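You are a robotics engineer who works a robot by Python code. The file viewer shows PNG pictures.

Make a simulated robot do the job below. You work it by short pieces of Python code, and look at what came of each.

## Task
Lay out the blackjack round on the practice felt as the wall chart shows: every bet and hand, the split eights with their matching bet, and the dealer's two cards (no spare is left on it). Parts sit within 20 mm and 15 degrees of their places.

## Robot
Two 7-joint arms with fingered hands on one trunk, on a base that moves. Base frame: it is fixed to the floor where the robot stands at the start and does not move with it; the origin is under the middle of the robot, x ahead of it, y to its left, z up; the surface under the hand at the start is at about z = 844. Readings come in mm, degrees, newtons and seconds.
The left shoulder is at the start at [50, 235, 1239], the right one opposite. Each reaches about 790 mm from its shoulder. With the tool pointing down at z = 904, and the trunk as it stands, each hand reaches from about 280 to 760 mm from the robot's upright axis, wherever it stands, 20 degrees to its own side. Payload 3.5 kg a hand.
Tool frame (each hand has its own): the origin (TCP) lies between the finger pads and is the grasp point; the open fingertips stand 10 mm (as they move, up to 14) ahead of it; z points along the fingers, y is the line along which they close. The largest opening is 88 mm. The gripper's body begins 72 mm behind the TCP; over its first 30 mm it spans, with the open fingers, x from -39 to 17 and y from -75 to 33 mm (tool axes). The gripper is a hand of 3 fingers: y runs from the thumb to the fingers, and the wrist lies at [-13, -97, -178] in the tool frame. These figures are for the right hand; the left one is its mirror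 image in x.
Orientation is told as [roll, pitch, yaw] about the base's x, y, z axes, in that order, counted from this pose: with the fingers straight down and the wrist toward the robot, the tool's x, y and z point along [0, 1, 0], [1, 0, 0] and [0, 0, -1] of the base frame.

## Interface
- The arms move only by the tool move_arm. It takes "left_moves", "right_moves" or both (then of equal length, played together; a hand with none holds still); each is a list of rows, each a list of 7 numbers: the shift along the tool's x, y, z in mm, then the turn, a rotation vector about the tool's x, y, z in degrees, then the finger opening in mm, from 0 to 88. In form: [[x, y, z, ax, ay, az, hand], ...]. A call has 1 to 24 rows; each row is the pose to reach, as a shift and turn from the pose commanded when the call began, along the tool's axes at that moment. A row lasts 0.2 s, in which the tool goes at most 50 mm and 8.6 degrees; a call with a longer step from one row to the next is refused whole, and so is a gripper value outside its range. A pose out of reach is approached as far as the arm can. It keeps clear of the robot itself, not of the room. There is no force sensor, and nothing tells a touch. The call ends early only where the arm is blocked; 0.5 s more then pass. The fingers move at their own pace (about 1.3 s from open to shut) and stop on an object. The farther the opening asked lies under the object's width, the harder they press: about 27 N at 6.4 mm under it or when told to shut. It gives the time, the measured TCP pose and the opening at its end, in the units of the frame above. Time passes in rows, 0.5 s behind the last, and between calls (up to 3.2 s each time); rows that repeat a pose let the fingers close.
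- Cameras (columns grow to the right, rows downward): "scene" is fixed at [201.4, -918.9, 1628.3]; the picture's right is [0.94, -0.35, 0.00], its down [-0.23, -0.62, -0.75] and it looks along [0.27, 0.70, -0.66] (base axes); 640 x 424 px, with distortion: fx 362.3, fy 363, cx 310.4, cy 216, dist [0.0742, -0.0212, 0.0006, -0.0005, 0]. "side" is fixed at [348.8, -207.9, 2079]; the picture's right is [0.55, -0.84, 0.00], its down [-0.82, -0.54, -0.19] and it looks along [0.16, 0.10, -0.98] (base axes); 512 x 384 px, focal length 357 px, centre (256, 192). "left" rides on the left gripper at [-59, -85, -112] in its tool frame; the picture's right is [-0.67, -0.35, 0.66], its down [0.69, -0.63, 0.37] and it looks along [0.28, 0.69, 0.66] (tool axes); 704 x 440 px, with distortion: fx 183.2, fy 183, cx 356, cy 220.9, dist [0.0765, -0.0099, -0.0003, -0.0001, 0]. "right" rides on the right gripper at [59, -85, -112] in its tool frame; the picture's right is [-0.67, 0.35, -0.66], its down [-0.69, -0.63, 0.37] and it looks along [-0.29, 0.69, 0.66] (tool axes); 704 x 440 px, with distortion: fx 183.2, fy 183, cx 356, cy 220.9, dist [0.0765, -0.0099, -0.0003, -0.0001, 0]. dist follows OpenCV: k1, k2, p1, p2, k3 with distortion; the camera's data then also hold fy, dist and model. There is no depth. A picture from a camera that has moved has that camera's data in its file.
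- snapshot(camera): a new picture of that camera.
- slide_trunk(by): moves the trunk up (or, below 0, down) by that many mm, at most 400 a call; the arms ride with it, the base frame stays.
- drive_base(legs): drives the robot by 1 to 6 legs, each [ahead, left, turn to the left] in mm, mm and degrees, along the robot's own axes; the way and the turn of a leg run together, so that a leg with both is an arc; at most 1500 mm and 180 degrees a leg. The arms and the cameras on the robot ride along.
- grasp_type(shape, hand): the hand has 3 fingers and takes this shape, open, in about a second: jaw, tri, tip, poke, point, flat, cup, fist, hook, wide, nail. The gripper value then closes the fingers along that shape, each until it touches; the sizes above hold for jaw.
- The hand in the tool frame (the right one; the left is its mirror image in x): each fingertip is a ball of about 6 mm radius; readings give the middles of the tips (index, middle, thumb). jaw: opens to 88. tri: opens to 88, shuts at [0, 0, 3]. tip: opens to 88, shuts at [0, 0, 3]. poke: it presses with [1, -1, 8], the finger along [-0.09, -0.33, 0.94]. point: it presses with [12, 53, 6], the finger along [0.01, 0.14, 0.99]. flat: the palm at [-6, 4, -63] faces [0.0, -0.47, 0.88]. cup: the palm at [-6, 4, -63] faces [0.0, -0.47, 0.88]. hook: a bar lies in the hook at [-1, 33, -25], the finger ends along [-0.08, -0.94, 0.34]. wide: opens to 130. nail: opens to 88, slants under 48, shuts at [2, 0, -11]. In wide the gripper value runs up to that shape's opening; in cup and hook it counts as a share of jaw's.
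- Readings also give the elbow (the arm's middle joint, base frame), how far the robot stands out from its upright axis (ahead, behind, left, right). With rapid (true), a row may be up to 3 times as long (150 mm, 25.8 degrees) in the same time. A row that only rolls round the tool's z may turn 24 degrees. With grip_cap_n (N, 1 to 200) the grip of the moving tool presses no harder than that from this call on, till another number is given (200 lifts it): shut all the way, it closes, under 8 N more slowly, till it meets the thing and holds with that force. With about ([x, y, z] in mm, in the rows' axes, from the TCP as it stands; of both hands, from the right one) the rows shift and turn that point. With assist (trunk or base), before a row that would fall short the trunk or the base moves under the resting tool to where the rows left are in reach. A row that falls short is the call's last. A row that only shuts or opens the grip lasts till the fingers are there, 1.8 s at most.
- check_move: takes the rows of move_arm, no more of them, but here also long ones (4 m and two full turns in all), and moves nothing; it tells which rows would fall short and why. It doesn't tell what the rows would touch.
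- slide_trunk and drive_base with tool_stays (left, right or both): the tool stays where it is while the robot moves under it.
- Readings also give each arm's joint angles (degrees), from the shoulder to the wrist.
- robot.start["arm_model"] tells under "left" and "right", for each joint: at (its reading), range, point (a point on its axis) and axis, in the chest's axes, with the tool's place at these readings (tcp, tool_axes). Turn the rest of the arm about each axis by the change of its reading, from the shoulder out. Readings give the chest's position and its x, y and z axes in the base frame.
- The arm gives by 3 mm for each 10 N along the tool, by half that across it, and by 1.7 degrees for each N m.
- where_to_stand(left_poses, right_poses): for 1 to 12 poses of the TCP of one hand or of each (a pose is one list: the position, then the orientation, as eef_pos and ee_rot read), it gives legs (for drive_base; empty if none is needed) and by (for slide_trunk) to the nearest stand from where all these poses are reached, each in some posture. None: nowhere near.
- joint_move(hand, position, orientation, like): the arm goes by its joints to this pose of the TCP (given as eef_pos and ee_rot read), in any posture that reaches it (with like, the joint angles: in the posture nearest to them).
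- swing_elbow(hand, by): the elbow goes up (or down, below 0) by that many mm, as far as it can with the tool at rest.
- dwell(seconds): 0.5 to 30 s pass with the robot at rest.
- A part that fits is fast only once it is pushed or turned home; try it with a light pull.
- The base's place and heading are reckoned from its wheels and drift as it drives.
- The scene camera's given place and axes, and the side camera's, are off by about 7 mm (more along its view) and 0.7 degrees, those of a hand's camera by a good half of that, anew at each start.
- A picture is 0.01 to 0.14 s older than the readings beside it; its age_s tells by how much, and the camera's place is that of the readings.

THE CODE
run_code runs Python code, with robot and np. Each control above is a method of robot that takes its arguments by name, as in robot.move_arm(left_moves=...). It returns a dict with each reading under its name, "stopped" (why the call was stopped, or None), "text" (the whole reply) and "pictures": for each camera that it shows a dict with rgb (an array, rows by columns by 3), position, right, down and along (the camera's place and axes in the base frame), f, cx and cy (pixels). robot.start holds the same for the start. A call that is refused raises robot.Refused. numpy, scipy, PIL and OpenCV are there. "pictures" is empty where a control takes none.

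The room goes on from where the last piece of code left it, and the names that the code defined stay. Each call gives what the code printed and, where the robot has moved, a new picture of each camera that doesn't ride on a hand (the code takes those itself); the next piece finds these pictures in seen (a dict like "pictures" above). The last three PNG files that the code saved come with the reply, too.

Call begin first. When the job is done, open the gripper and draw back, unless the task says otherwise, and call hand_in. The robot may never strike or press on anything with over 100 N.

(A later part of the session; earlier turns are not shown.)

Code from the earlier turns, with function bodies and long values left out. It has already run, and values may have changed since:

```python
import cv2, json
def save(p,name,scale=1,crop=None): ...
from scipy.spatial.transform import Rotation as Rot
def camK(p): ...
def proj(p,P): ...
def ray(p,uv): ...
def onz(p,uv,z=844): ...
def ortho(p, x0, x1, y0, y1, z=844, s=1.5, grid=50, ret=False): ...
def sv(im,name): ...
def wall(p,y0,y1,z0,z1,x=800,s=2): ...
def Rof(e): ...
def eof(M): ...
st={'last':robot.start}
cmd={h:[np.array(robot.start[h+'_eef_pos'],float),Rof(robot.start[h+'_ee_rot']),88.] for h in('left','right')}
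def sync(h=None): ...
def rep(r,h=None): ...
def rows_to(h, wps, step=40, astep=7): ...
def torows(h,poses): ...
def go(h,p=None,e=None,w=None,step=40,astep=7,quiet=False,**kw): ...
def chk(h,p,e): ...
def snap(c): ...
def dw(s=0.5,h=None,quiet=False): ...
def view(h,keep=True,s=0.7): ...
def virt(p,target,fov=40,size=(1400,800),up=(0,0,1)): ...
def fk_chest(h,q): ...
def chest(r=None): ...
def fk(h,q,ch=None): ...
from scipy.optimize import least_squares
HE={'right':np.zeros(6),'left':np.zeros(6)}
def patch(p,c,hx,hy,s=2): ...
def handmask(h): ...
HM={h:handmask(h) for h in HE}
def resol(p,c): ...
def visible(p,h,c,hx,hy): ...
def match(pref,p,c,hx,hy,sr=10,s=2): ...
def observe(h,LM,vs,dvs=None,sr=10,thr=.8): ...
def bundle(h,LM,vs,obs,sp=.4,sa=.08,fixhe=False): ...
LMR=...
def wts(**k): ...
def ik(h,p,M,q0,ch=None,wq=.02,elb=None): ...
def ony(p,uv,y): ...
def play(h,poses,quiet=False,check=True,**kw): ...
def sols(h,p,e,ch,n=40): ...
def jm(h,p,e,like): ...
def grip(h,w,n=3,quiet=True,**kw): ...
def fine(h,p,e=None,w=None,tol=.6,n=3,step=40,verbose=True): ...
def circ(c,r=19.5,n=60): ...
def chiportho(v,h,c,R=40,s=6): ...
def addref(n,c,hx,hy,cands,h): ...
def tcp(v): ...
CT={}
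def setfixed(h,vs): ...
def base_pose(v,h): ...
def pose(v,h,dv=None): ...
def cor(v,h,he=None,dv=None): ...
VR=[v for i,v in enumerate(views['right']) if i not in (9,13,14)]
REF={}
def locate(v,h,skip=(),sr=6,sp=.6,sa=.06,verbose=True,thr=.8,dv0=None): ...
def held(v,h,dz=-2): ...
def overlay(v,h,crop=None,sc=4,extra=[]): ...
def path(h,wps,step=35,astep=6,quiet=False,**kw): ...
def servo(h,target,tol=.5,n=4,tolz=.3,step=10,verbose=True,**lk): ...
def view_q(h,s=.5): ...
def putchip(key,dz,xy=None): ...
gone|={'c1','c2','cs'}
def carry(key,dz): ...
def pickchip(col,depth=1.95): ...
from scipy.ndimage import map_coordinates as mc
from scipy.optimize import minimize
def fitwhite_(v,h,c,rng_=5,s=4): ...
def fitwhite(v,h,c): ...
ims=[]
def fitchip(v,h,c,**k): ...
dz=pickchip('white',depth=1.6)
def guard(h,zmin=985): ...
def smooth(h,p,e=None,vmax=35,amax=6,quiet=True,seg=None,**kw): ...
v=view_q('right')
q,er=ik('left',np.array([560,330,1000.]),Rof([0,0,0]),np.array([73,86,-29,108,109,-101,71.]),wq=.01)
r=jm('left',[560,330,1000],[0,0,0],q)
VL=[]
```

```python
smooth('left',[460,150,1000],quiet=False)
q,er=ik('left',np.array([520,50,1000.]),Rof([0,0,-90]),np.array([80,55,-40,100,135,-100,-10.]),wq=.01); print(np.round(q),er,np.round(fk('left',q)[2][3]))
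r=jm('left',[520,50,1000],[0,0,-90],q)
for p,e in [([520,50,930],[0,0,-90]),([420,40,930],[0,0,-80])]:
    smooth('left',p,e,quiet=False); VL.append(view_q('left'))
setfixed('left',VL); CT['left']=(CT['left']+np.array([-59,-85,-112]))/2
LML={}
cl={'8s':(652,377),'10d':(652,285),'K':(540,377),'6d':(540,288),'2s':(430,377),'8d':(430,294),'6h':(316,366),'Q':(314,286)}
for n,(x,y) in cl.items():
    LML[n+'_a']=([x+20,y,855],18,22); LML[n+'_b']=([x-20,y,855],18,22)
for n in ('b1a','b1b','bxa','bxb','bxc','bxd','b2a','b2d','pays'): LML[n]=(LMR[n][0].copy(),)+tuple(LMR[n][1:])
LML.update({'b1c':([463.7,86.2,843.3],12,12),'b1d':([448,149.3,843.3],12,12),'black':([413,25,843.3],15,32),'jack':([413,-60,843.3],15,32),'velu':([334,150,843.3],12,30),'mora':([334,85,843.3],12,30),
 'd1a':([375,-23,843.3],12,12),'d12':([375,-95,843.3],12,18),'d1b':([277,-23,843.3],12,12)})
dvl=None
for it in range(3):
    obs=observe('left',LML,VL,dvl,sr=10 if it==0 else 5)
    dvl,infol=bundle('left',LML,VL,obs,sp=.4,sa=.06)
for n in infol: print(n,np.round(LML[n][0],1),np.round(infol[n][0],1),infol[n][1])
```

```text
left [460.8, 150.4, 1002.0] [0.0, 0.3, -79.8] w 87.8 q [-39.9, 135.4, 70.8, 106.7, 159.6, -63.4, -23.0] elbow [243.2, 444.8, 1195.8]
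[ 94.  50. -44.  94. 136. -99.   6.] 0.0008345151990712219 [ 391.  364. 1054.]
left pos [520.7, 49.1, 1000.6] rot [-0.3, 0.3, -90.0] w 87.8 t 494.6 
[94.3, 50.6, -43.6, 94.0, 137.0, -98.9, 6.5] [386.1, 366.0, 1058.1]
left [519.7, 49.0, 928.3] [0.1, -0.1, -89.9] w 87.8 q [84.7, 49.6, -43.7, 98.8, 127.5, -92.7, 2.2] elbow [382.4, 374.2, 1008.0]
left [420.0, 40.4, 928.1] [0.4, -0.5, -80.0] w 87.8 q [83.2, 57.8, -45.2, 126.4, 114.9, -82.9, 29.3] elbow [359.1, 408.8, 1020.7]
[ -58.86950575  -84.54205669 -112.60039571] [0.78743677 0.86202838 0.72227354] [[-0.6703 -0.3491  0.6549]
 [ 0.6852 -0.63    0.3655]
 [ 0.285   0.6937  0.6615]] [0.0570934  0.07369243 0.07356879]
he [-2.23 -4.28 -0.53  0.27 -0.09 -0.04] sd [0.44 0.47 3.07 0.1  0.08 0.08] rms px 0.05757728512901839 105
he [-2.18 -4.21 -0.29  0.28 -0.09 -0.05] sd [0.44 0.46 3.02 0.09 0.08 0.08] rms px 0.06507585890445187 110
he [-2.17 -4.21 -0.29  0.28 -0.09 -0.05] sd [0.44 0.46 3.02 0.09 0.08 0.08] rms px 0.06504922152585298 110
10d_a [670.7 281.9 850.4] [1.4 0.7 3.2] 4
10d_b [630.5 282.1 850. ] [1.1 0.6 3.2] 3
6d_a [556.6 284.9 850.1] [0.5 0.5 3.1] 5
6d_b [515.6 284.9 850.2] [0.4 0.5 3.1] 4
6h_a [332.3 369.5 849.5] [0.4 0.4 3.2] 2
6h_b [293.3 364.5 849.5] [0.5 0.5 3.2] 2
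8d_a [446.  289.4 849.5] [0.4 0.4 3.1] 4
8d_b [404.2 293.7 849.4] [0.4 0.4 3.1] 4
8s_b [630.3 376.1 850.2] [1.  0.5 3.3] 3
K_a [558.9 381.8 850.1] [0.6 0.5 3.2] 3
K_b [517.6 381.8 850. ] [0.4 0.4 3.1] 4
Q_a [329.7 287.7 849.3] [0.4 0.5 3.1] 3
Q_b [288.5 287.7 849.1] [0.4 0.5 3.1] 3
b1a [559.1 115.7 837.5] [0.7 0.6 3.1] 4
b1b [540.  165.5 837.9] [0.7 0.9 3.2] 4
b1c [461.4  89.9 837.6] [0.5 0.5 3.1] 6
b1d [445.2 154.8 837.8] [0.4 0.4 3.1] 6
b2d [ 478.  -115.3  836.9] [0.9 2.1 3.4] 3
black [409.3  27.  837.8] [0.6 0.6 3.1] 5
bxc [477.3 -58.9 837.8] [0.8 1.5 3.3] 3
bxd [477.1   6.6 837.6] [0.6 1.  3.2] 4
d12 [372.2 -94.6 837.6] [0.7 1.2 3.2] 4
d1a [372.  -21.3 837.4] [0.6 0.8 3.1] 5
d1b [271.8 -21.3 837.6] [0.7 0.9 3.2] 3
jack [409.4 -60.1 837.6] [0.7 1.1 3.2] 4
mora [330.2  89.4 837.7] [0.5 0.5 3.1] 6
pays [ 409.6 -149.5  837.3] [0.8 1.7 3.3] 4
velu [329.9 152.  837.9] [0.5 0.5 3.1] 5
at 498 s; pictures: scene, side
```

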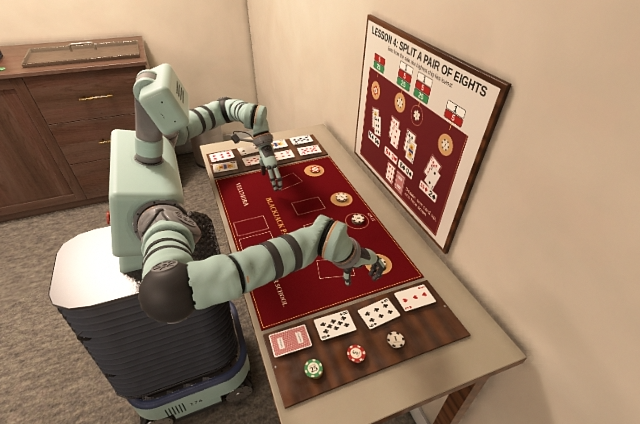

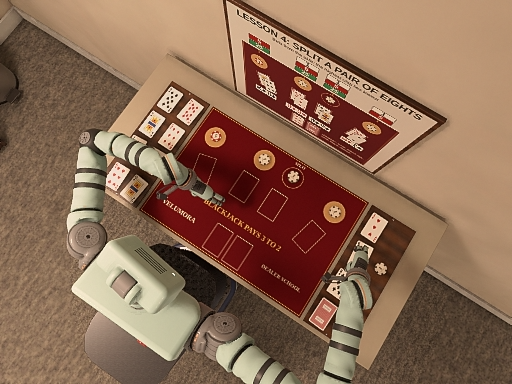

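```python
dzl=843.3-np.mean([LML[n][0][2] for n in ('b1a','b1b','b1c','b1d','black','bxc','bxd','d12','d1a','jack','mora','velu')]); print(dzl)
HE['left'][2]-=dzl
for n in LML: LML[n]=(np.array(LML[n][0],float)+([0,0,dzl] if n in infol else 0),)+tuple(LML[n][1:])
for i,v in enumerate(VL): v['dv']=dvl[i]
CL=[cor(v,'left') for v in VL]
for n in infol:
    if n not in REF and infol[n][0][:2].max()<1.5: addref(n,LML[n][0],LML[n][1],LML[n][2],CL,'left')
def cardpts(c,a,hl=44.5,hw=28.5):
    ca,sa=np.cos(np.radians(a)),np.sin(np.radians(a)); u=np.array([ca,sa,0]); w=np.array([-sa,ca,0])
    return np.array([c+hl*u+hw*w,c+hl*u-hw*w,c-hl*u-hw*w,c-hl*u+hw*w])
def fitcard(v,h,c,a=0,rng_=8,ar=8,s=3,sides=(0,1,2,3),hl=44.7,hw=28.7,mask=True):
    c=np.array(c,float); p=cor(v,h); R=70
    xs=c[0]+R-(np.arange(2*R*s)+.5)/s; ys=c[1]+R-(np.arange(2*R*s)+.5)/s
    Y,X=np.meshgrid(ys,xs); uv=proj(p,np.stack([X,Y,np.full_like(X,c[2])],-1)).astype(np.float32)
    im=cv2.remap(p['rgb'],uv[...,0],uv[...,1],cv2.INTER_CUBIC).astype(np.float32)
    ok=((uv[...,0]>2)&(uv[...,0]<700)&(uv[...,1]>3)&(uv[...,1]<437)).astype(np.float32)
    if mask: ok*=1-cv2.remap(HM[h],uv[...,0],uv[...,1],cv2.INTER_NEAREST)
    g=cv2.GaussianBlur(im[...,1],(0,0),1.5)
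    tl=np.linspace(-38,38,26); tw=np.linspace(-23,23,16)
    E=[(np.c_[np.full(16,hl),tw],[1,0]),(np.c_[tl,np.full(26,-hw)],[0,-1]),(np.c_[np.full(16,-hl),tw],[-1,0]),(np.c_[tl,np.full(26,hw)],[0,1])]
    P=np.vstack([E[i][0] for i in sides]); N=np.vstack([np.tile(E[i][1],(len(E[i][0]),1)) for i in sides])
    def sc(x,d=1.2):
        t=np.radians(x[2]); Rz=np.array([[np.cos(t),-np.sin(t)],[np.sin(t),np.cos(t)]])
        def f(Q,G):
            Q=Q@Rz.T+x[:2]; return mc(G,[(R-Q[:,0])*s-.5,(R-Q[:,1])*s-.5],order=1)
        o=f(P+2*N,ok)*f(P-2*N,ok)
        return -np.sum(o*(f(P-d*N,g)-f(P+d*N,g)))/len(P)
    c0=min((sc(np.array([i,j,a+k]),2),i,j,a+k) for i in np.arange(-rng_,rng_+.1,2) for j in np.arange(-rng_,rng_+.1,2) for k in np.arange(-ar,ar+.1,2))
    o=minimize(sc,c0[1:],method='Nelder-Mead',options=dict(xatol=.02,fatol=.02,initial_simplex=np.array(c0[1:])+np.r_[np.zeros((1,3)),np.eye(3)*.7]))
    return c+[o.x[0],o.x[1],0],o.x[2],-o.fun
CARD={}
cr={'8c':(426,-480),'6c':(541,-489),'3h':(649,-480),'back':(312,-481)}
for h,D,VV,z in(('left',cl,VL,855.3),('right',cr,VR,855.0)):
    for n,(x,y) in D.items():
        c=np.array([x,y,z],float); ids=sorted([v for v in VV if visible(cor(v,h),h,c,46,32)],key=lambda v:-resol(cor(v,h),c))[:2]
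        res=[fitcard(v,h,c) for v in ids]; print(n,[(np.round(r[0][:2],1),round(r[1],1),round(r[2])) for r in res])
        if res: CARD[n]=(res[0][0],res[0][1])
sv(np.hstack([overlay(VL[3],'left'),ortho(CL[9],250,490,-190,50,z=843.3,s=3)]),'a.png')
sv(ortho(CL[1],470,720,240,430,z=855.3,s=4),'b.png')
```

```text
5.635802336922325
8s []
10d [(array([649.6, 286. ]), np.float64(-4.2), 117), (array([649.3, 285.9]), np.float64(-4.2), 101)]
K [(array([536.4, 375.2]), np.float64(-0.4), 105)]
6d [(array([536.2, 288.3]), np.float64(-1.2), 127)]
2s [(array([427.2, 374.9]), np.float64(4.7), 144)]
8d [(array([426.7, 293.3]), np.float64(2.6), 140), (array([426.8, 293.3]), np.float64(2.6), 154)]
6h [(array([312. , 366.4]), np.float64(2.5), 132)]
Q [(array([309.7, 287.1]), np.float64(-4.8), 142), (array([310. , 287.5]), np.float64(-4.7), 125)]
8c [(array([ 425.3, -481.3]), np.float64(-2.4), 198), (array([ 425.2, -481.2]), np.float64(-2.3), 180)]
6c [(array([ 539.8, -489.4]), np.float64(5.1), 183), (array([ 539.7, -489.5]), np.float64(5.0), 176)]
3h [(array([ 647.6, -481.1]), np.float64(-1.4), 160), (array([ 647.7, -480.9]), np.float64(-1.3), 157)]
back [(array([ 312.7, -481.1]), np.float64(-2.3), 197), (array([ 312.6, -481.2]), np.float64(-2.3), 199)]
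at 498 s; pictures: a.png, b.png
```

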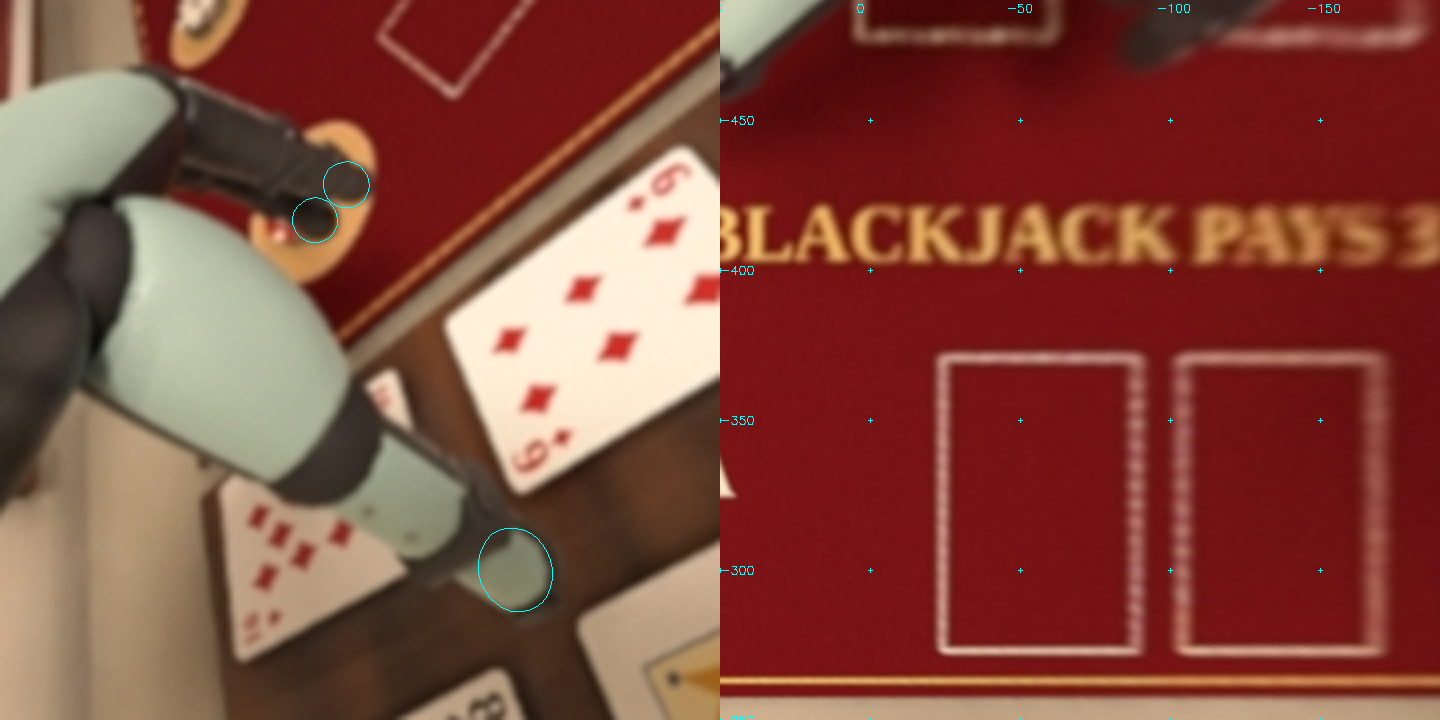

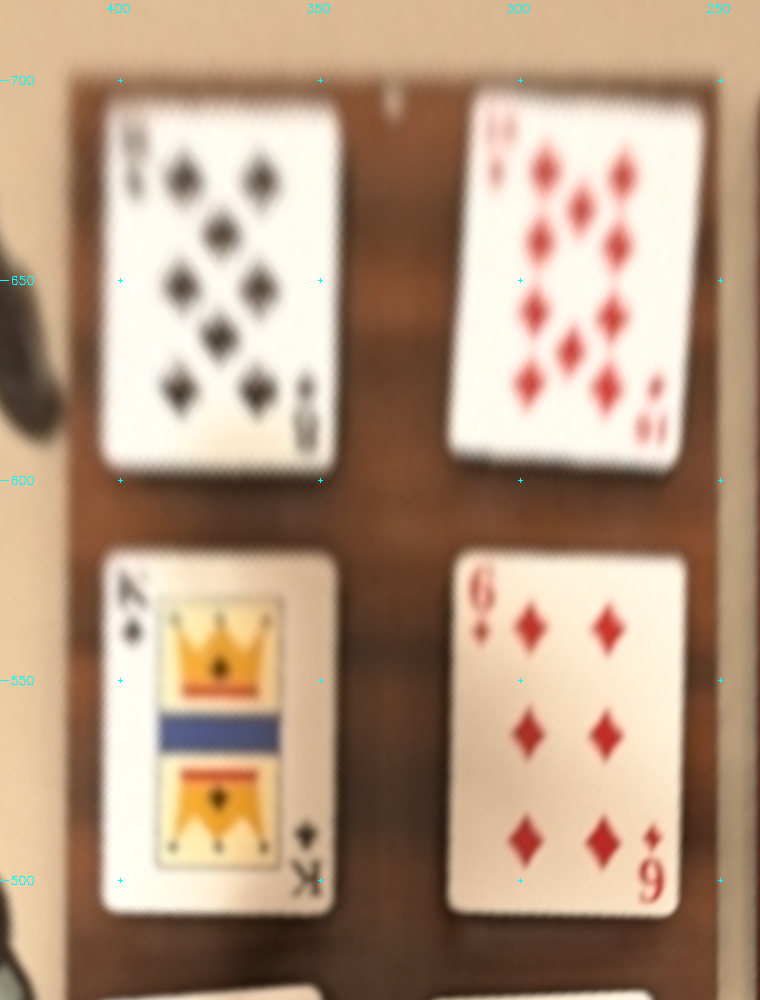

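```python
def second(c,a):
    u=np.array([np.cos(np.radians(a)),np.sin(np.radians(a))]); w=np.array([-u[1],u[0]]); return np.array(c)-28*u-18.6*w
DST={'K':([502.9,129.5],14),'8d':([528,-28],0),'8c':([528,-148],0),'10d':([502.9,-311.5],-14),'6h':([322,-56.5],0),'back':([322,-136.8],0)}
for a,b in(('6c','K'),('3h','8d'),('Q','8c'),('2s','10d')): DST[a]=(second(*DST[b]),DST[b][1])
print(DST)
SG={'left':-1,'right':1}
def card_tcp(h,c,a):
    e=[0,0,a+90*SG[h]]; M=Rof(e); T=np.array(c,float)-M@[-1.3*SG[h],-.3,0]; return T,e
cmd['left'][2]=68
smooth('left',[540,180,925],[0,0,-90],quiet=False)
T,e=card_tcp('left',*CARD['K'])
smooth('left',T*[1,1,0]+[0,0,900],e,quiet=False)
smooth('left',T*[1,1,0]+[0,0,875],e,quiet=False,vmax=15)
v=view_q('left'); locate(v,'left'); o=fitcard(v,'left',*CARD['K']); print(o,T,e,v['tips'])
sv(overlay(v,'left',crop=(230,150,480,380),sc=4,extra=[cardpts(o[0],o[1])]),'a.png')
```

```text
{'K': ([502.9, 129.5], 14), '8d': ([528, -28], 0), '8c': ([528, -148], 0), '10d': ([502.9, -311.5], -14), '6h': ([322, -56.5], 0), 'back': ([322, -136.8], 0), '6c': (array([480.23146692, 104.67868641]), 14), '3h': (array([500. , -46.6]), 0), 'Q': (array([ 500. , -166.6]), 0), '2s': (array([ 471.23197241, -322.77368743]), -14)}
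left [539.2, 181.5, 924.0] [0.1, -0.2, -90.0] w 67.8 q [76.3, 64.7, -37.9, 94.7, 140.6, -98.4, -13.9] elbow [330.4, 445.8, 1017.1]
left [535.4, 376.1, 896.1] [0.2, -0.4, -90.4] w 67.8 q [62.4, 78.8, -30.8, 77.3, 157.0, -113.0, -37.8] elbow [262.7, 497.2, 1021.9]
left [535.4, 375.7, 872.3] [0.1, -0.4, -90.4] w 67.8 q [59.4, 77.5, -30.1, 77.5, 154.3, -110.5, -40.6] elbow [264.5, 500.7, 1012.2]
locate [536.  374.7 873.4] dv [ 0.33 -0.25  0.77  0.02  0.02  0.  ] sd [0.11 0.17 0.21] rms 0.23 7
(array([536.21876499, 375.08941072, 855.3       ]), np.float64(-0.2823497908208189), np.float64(66.27545166015625)) [535.13239092 374.88677417 855.3       ] [0, 0, np.float64(-90.40480668018076)] [[ -4.7  39.    3.6]
 [  9.1  40.5   2.8]
 [ -0.7 -39.9   2.9]]
at 505 s; pictures: scene, side, a.png
```

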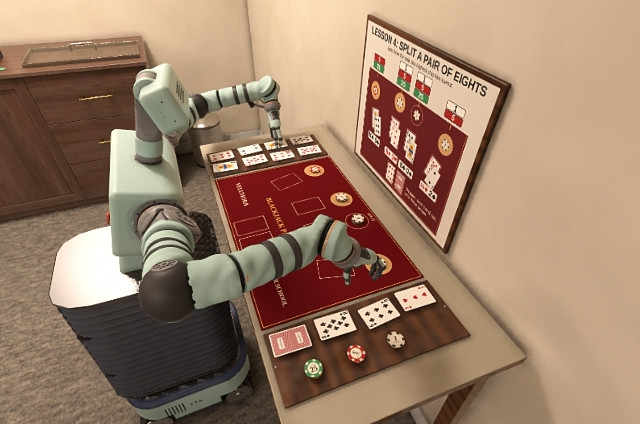

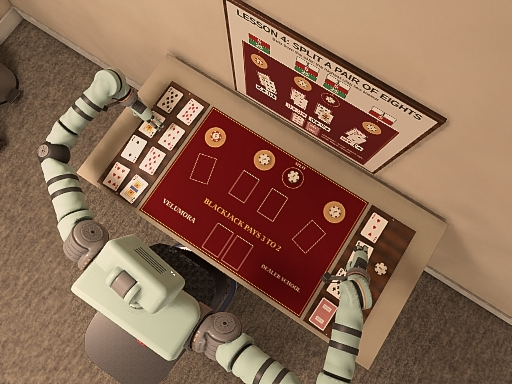

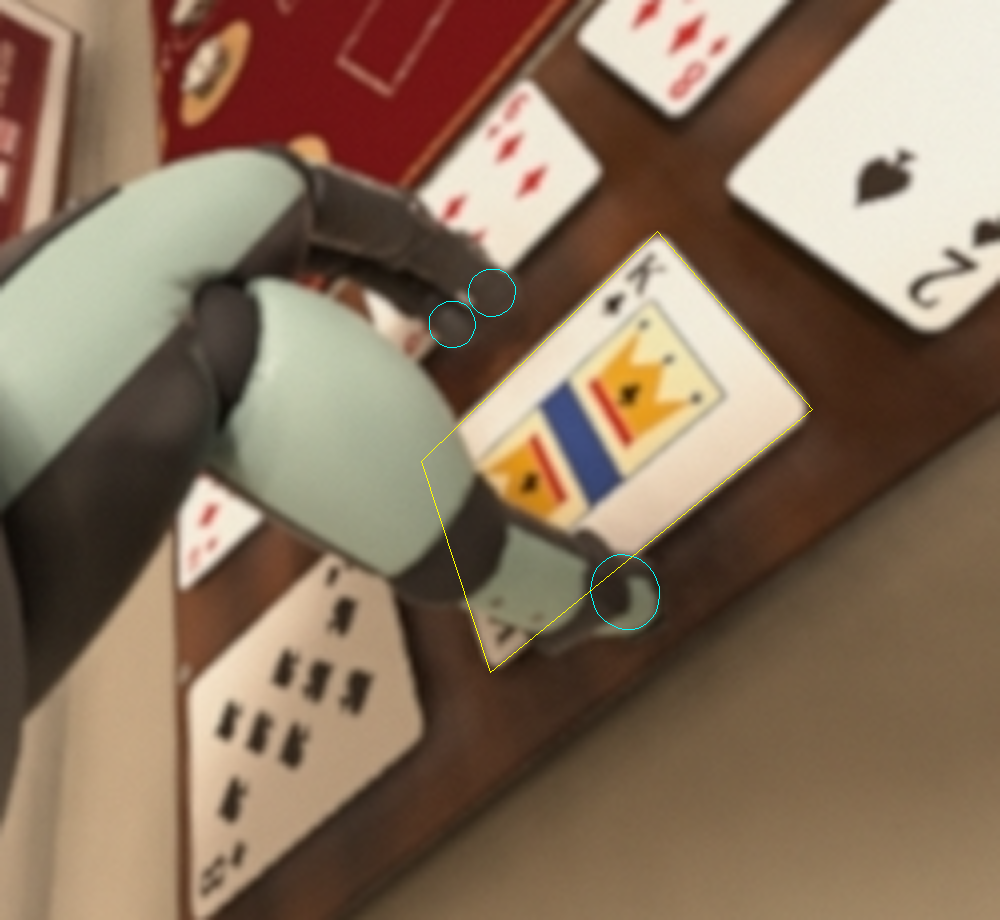

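```python
gone|={'K_a','K_b'}
h='left'; tg=T.copy(); tg[2]=857.6
go(h,cmd[h][0]+tg+[0,0,3]-pose(v,h)[0],step=7,quiet=True)
v=servo(h,tg,tol=.8,tolz=.4,n=4)
grip(h,0,n=4,grip_cap_n=2)
def heldcard(v,h,dz):
    T,M=pose(v,h); c=T+M@[-1.3*SG[h],-.3,0]; c[2]=T[2]+dz; yaw=eof(M)[2]-90*SG[h]
    o=fitcard(v,h,c,yaw,rng_=4,ar=4); return np.round(M.T@(o[0]-T),2),round(o[1]-yaw,1),round(o[2])
def cov(v,h,dz,sc=2.2):
    T,M=pose(v,h); hp=heldcard(v,h,dz); yaw=eof(M)[2]-90*SG[h]
    crop=(260,150,480,380) if h=='left' else (232,150,452,380)
    return overlay(v,h,crop=crop,sc=sc,extra=[cardpts(T+M@hp[0],yaw+hp[1])])
v1=view_q(h); T1=locate(v1,h); dz=855.3-T1[2]; print(dz,heldcard(v1,h,dz),v1['w'])
go(h,cmd[h][0]+[0,0,5],step=2.5,quiet=True)
v2=view_q(h); print(heldcard(v2,h,dz),v2['w'],v2['tips'].tolist())
v3=view_q(h,s=4); print(heldcard(v3,h,dz),v3['w'],v3['tips'].tolist())
sv(np.hstack([cov(x,h,dz) for x in (v1,v2,v3)]),'a.png')
```

```text
servo [535.1  374.8  860.86] err [ 0.03  0.09 -3.26] cmd [534.3 375.1 862.2]
  servo [534.22 375.03 856.56] err [ 0.91 -0.14  1.04] cmd [534.3 375.2 858.9]
  servo [535.77 375.64 857.94] err [-0.64 -0.75 -0.34] cmd [535.  375.1 859.7]
grip 0 -> 31.2 [[-5.3, 21.0, 3.2], [9.3, 22.5, 3.1], [-0.1, -23.1, 2.4]] [534.4 375.3 857.5]
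locate [535.8 375.1 857.8] dv [ 0.75 -0.28  0.29 -0.01  0.04  0.01] sd [0.15 0.37 0.28] rms 0.28 5
-2.5250762539254765 (array([ 3.06, -6.35,  2.49]), np.float64(10.3), 20) 33.0
(array([-2.85, -5.74,  2.46]), np.float64(-4.4), 28) 24.0 [[-5.0, 16.8, 3.9], [8.4, 18.3, 4.8], [-0.1, -20.0, 2.4]]
(array([-2.7 , -6.12,  2.51]), np.float64(-4.2), 26) 12.4 [[-4.7, 14.9, 4.3], [8.2, 17.0, 3.0], [0.7, -11.5, 3.5]]
at 516 s; pictures: scene, side, a.png
```

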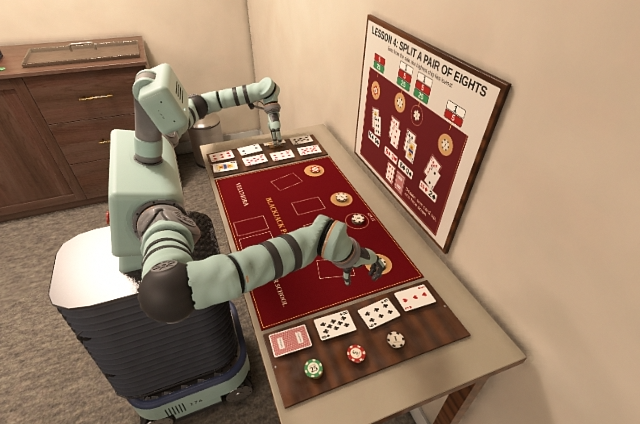

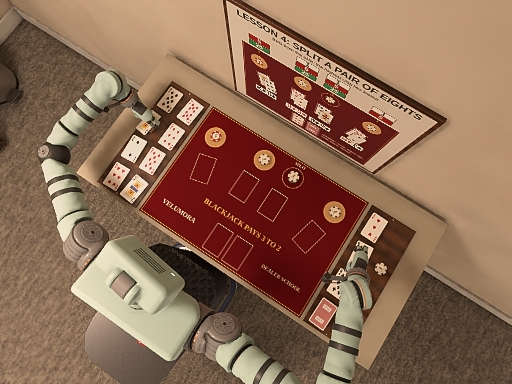

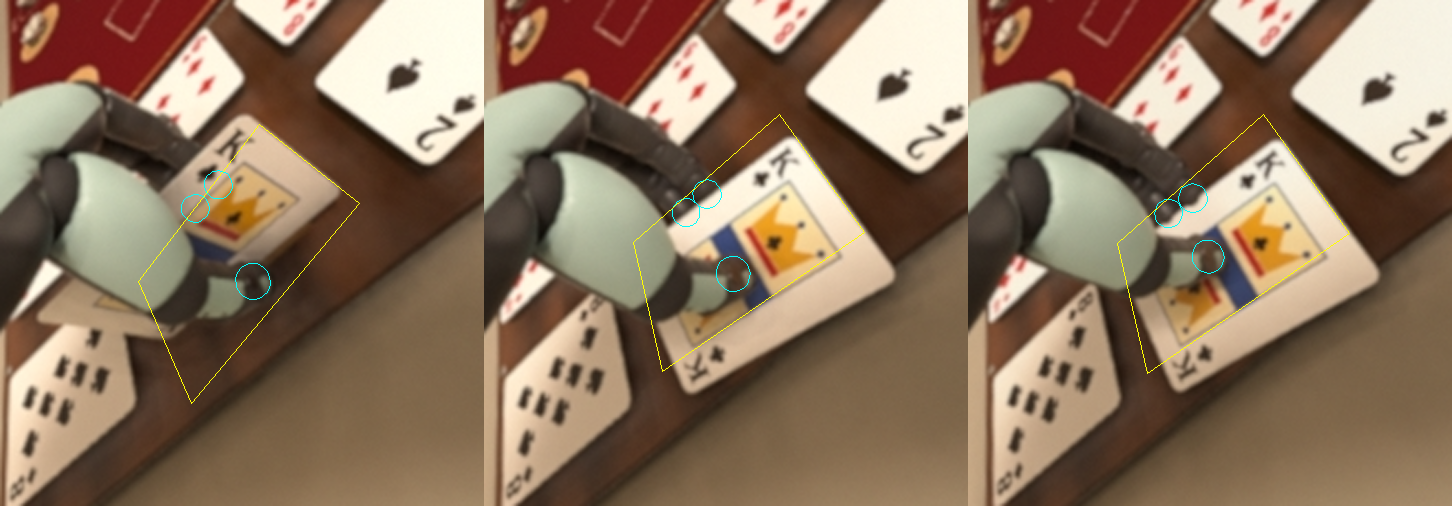

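```python
save(v1,'a.png',5,(240,170,460,360)); save(v3,'b.png',5,(260,170,480,360))
sv(np.hstack([cv2.resize(seen['scene']['rgb'][120:175,245:315],None,fx=10,fy=10,interpolation=cv2.INTER_CUBIC),cv2.resize(seen['side']['rgb'][95:150,115:185],None,fx=10,fy=10,interpolation=cv2.INTER_CUBIC)]),'c.png')
```

```text
at 516 s; pictures: a.png, b.png, c.png
```

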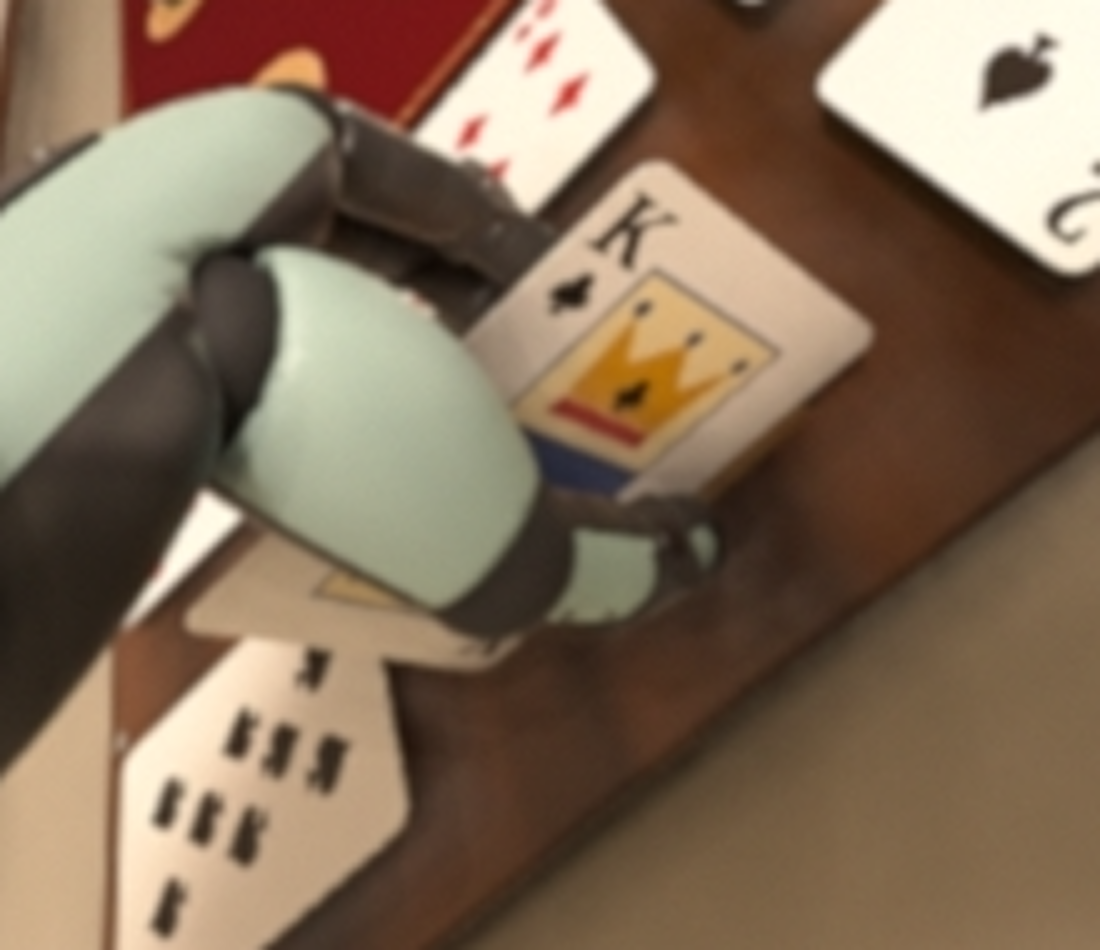

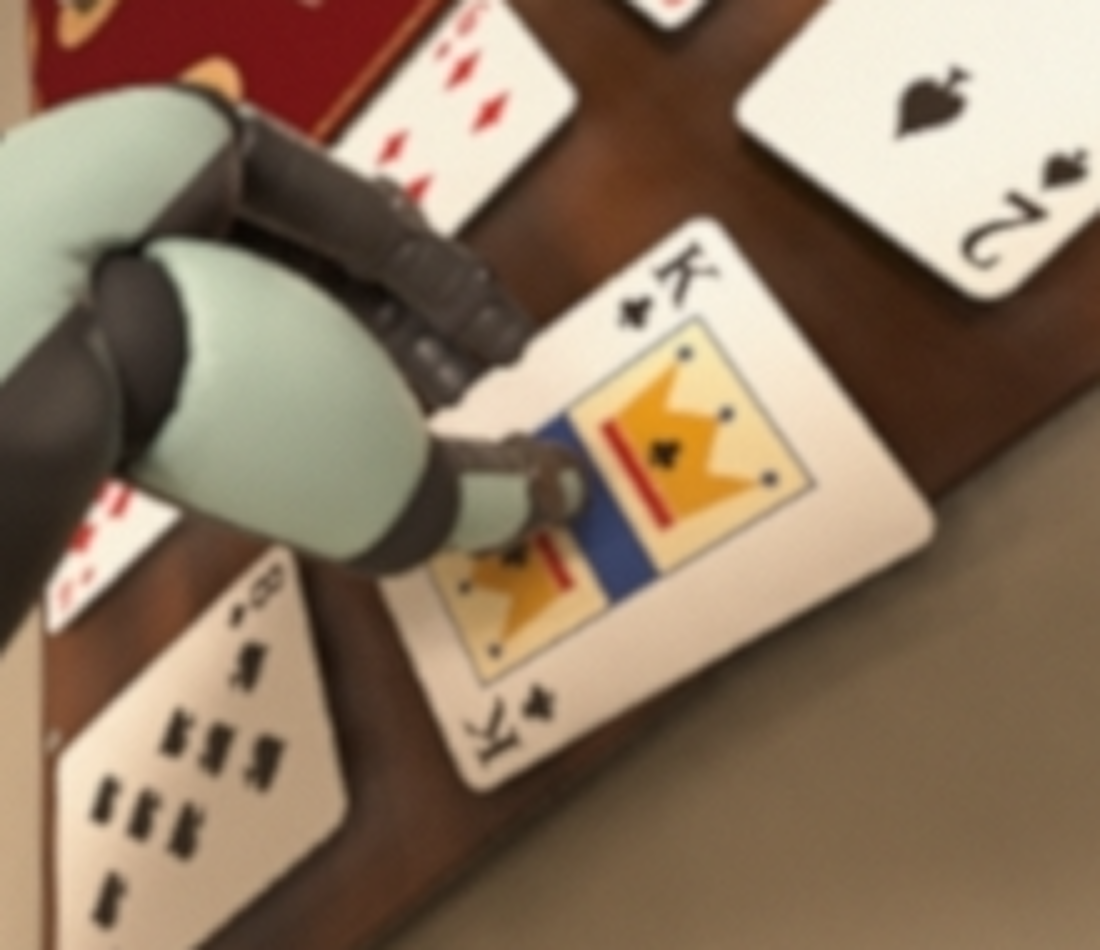

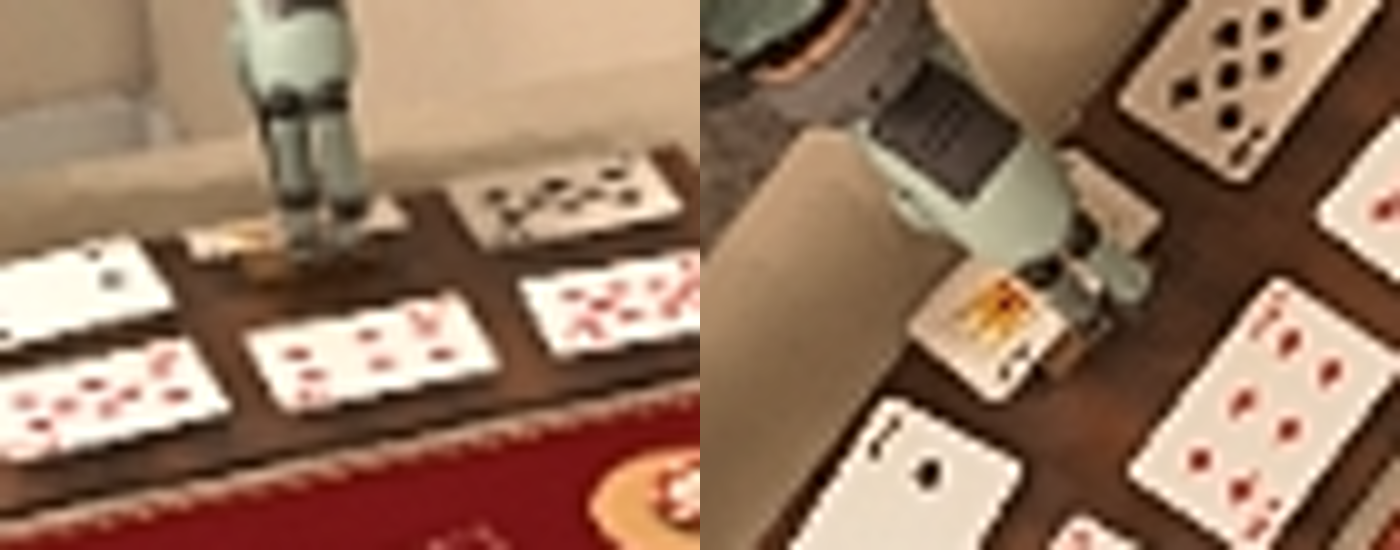

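```python
locate(v3,'left')
def pnpcard(v,h,obj,uv,c0,a0=0):
    p=cor(v,h); obj=np.array(obj,float); uv=np.array(uv,float); best=[]
    for r0 in (-30,0,30):
        f=lambda x:(proj(p,x[:3]+Rot.from_euler('xyz',x[3:],degrees=True).apply(obj))-uv).ravel()
        s=least_squares(f,np.r_[c0,r0,0,a0]); best.append((s.cost,s.x))
    best.sort(key=lambda t:t[0]); x=best[0][1]
    cs=x[:3]+Rot.from_euler('xyz',x[3:],degrees=True).apply([[44.5,28.5,0],[44.5,-28.5,0],[-44.5,-28.5,0],[-44.5,28.5,0]])
    print('pose',np.round(x,1),'cost',[round(b[0],2) for b in best]); print(np.round(cs,1)); return x
# inner frame of the king, measured on the earlier top view: x 503..570.5, y 359.8..390.5 about centre (536.4,375.2)
cv=lambda q,o:(np.array(q)+.5)/5-.5+o
obj=[[-44.5,-28.5,0],[-44.5,28.5,0],[44.5,28.5,0],[-33.6,-15.3,0],[-33.6,15.3,0],[33.6,15.3,0]]
x=pnpcard(v3,'left',obj,cv([(705,205),(945,524),(476,803),(698,316),(817,486),(484,686)],(260,170)),[536,390,855])
x1=pnpcard(v1,'left',[[-44.5,-28.5,0],[-44.5,28.5,0],[44.5,-28.5,0],[44.5,28.5,0],[-33.6,-15.3,0],[-33.6,15.3,0],[33.6,-15.3,0]],cv([(655,152),(882,334),(178,630),(478,674),(655,270),(780,352),(316,596)],(240,170)),[536,380,865])
T3,M3=pose(v3,'left'); print(T3+v3['tips']@M3.T); T1,M1=pose(v1,'left'); print(T1+v1['tips']@M1.T)
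```

```text
locate [535.  375.2 866.4] dv [ 0.46 -0.2  -0.15  0.01  0.03  0.08] sd [0.17 0.37 0.29] rms 0.33 5
pose [534.3 390.5 855.7 -18.7  -2.2  -5.9] cost [np.float64(1.79), np.float64(1.79), np.float64(1.79)]
[[581.7 412.8 848.3]
 [575.4 359.1 866.6]
 [486.9 368.3 863.2]
 [493.2 421.9 844.9]]
pose [ 5.357e+02  3.917e+02  8.807e+02 -8.890e+01 -2.200e+00  4.000e-01] cost [np.float64(1.31), np.float64(646.22), np.float64(646.22)]
[[581.2 392.5 853.9]
 [579.1 391.4 910.9]
 [490.1 390.8 907.5]
 [492.3 392.  850.6]]
[[530.1860569  360.3245336  862.08948927]
 [543.06782145 358.14326149 863.43566684]
 [535.75105811 386.69009863 862.89431353]]
[[529.91993337 353.90398777 855.46798632]
 [544.92230062 354.20101927 855.4953577 ]
 [535.82427792 398.1640612  855.25676345]]
at 516 s; pictures: none, as the robot has not moved
```

```python
h='left'; p0=cmd[h][0].copy(); M=cmd[h][1]
play(h,[(p0+[0,-2,0],M,18),(p0+[0,-4,0],M,18),(p0+[0,-6,0],M,18),(p0+[0,-8,-.5],M,18),(p0+[0,-10,-1],M,18)],check=False)
v=view_q(h); T=locate(v,h); print(T+v['tips']@pose(v,h)[1].T,v['w'])
save(v,'b.png',5,(260,170,480,360))
```

```text
left pos [534.5, 365.9, 864.4] rot [0.2, -0.1, -90.4] w 18.7 t 517.6 
locate [534.9 364.6 865.2] dv [ 0.32 -1.36  0.6  -0.    0.04  0.09] sd [0.17 0.43 0.34] rms 0.26 5
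[[530.08417976 349.67461165 860.94526324]
 [542.9746693  348.89605054 862.68282534]
 [535.08327209 380.54848084 862.54316098]] 18.2
at 518 s; pictures: scene, side, b.png
```

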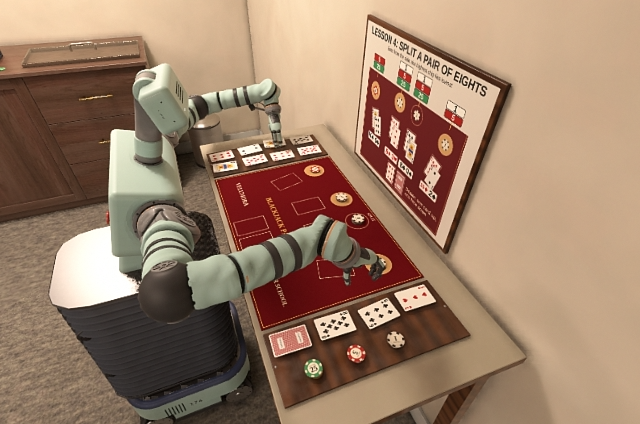

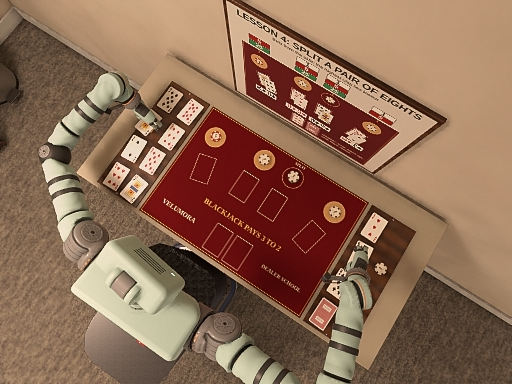

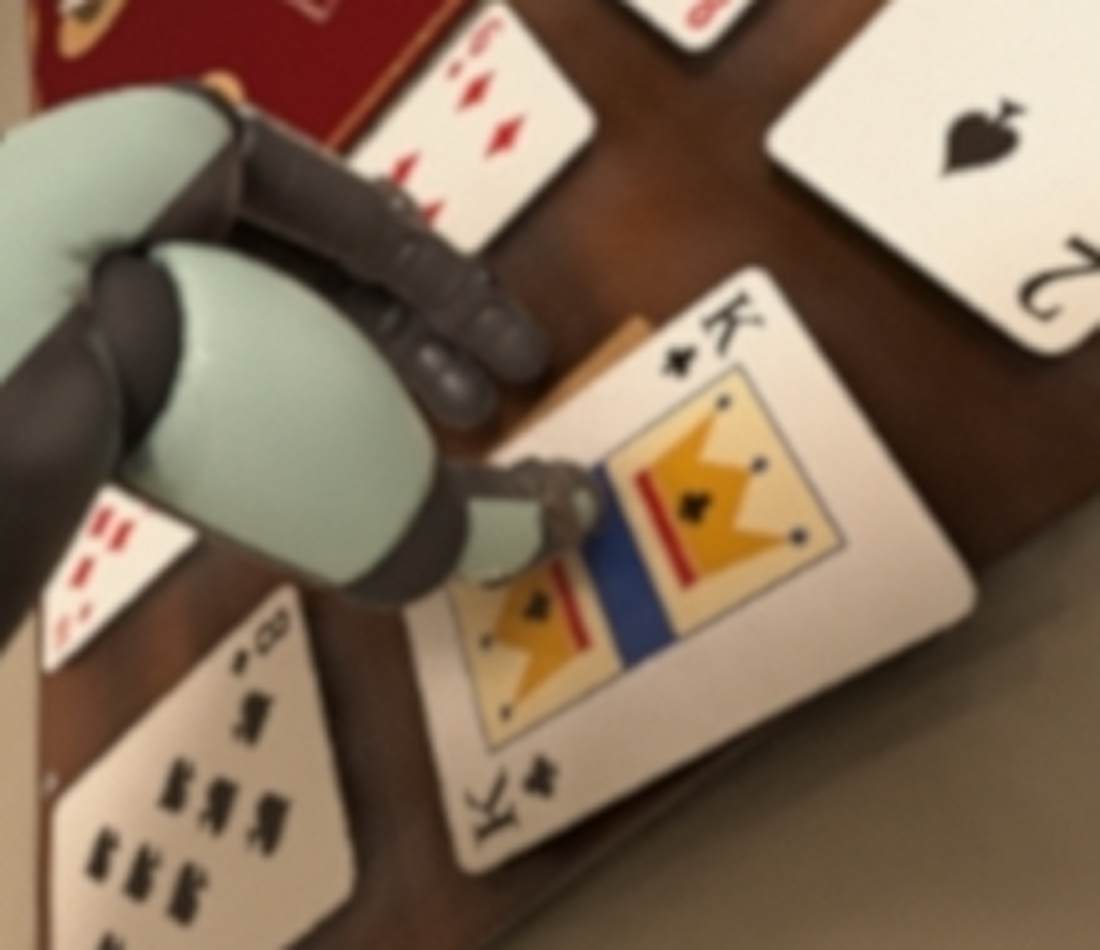

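```python
x=pnpcard(v,'left',obj,cv([(754,258),(983,605),(468,884),(738,364),(846,545),(494,749)],(260,170)),[536,390,855])
print(onz(cor(v,h),cv([(637,316),(530,405)],(260,170)),854.7))
p0=cmd[h][0].copy()
play(h,[(p0+[0,0,-1.5],M,18),(p0+[0,0,-3],M,18)],check=False)
v=view_q(h); T=locate(v,h); print(T+v['tips']@pose(v,h)[1].T,v['w'])
save(v,'b.png',5,(260,170,480,360))
```

```text
pose [ 5.345e+02  3.903e+02  8.551e+02  3.000e-01  2.000e+00 -7.200e+00] cost [np.float64(1.25), np.float64(1.25), np.float64(1.25)]
[[582.2 413.  853.7]
 [575.  356.5 853.3]
 [486.8 367.6 856.5]
 [493.9 424.2 856.8]]
[[508.47116597 358.6930489  854.7       ]
 [534.90840969 356.82489909 854.7       ]]
left pos [534.6, 365.9, 864.7] rot [0.3, 0.0, -90.4] w 15.3 t 518.8 
locate [535.1 364.9 865.6] dv [ 0.08 -0.38  0.74 -0.01  0.05  0.06] sd [0.16 0.36 0.31] rms 0.23 5
[[530.30649536 349.98997578 861.26441053]
 [543.19512619 349.21793561 863.01859104]
 [534.65933607 379.86414398 863.03270125]] 15.6
at 519 s; pictures: scene, side, b.png
```

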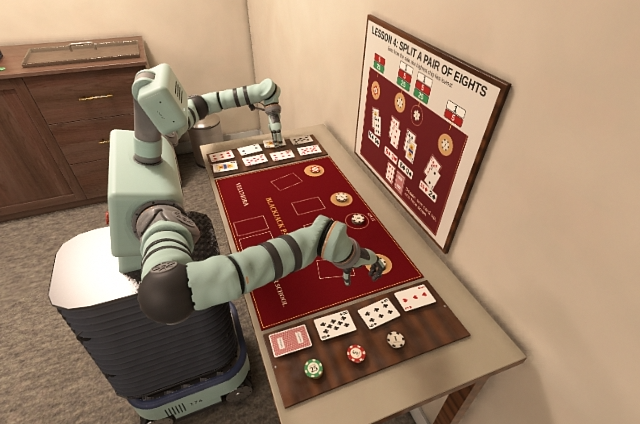

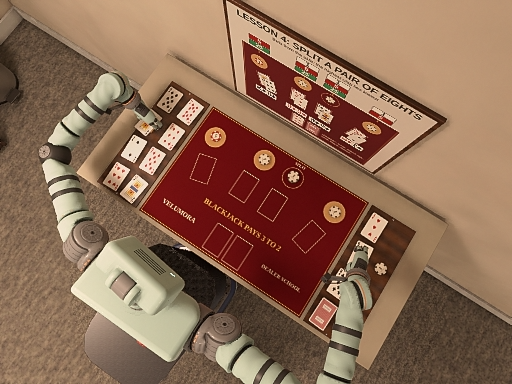

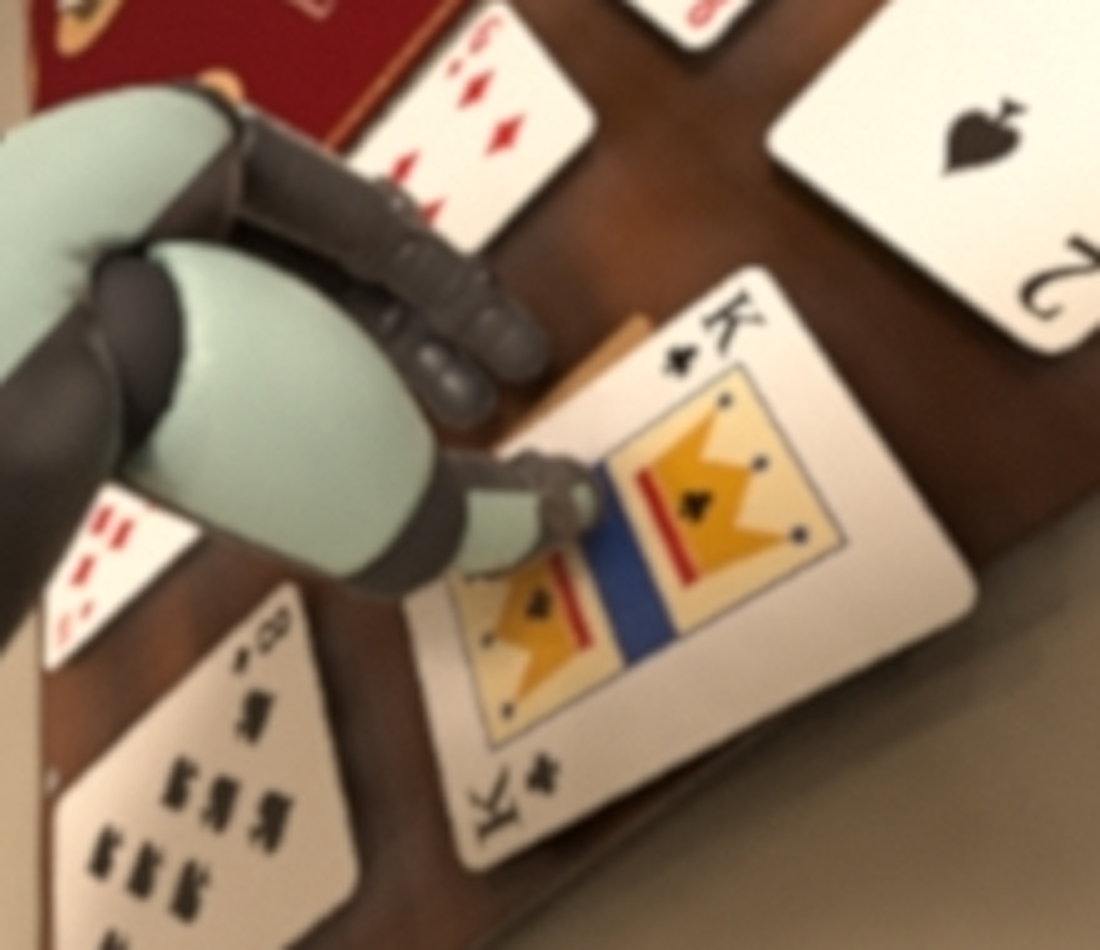

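```python
p0=cmd[h][0].copy()+[0,0,1]
play(h,[(p0+[0,-k,0],M,18) for k in (0,2,4,6,8,10,12,14)],check=False)
v=view_q(h); T=locate(v,h); print(T+v['tips']@pose(v,h)[1].T,v['w'])
o=fitcard(v,h,[535,382,855.3],-7,rng_=10); print(o)
sv(overlay(v,h,crop=(260,170,480,380),sc=4.5,extra=[cardpts(o[0],o[1])]),'b.png')
```

```text
left pos [534.8, 351.1, 864.6] rot [0.1, 0.1, -90.4] w 17.4 t 521.4 
locate [535.  350.4 864.7] dv [-0.02  0.13 -0.06  0.    0.01  0.03] sd [0.13 0.28 0.25] rms 0.25 6
[[530.1996998  335.47942281 860.4477991 ]
 [543.09159564 334.71048086 862.17920026]
 [534.55237896 363.56293506 863.48597681]] 17.4
(array([534.53319724, 389.8613465 , 855.3       ]), np.float64(-7.033392658089129), np.float64(80.02317810058594))
at 522 s; pictures: scene, side, b.png
```

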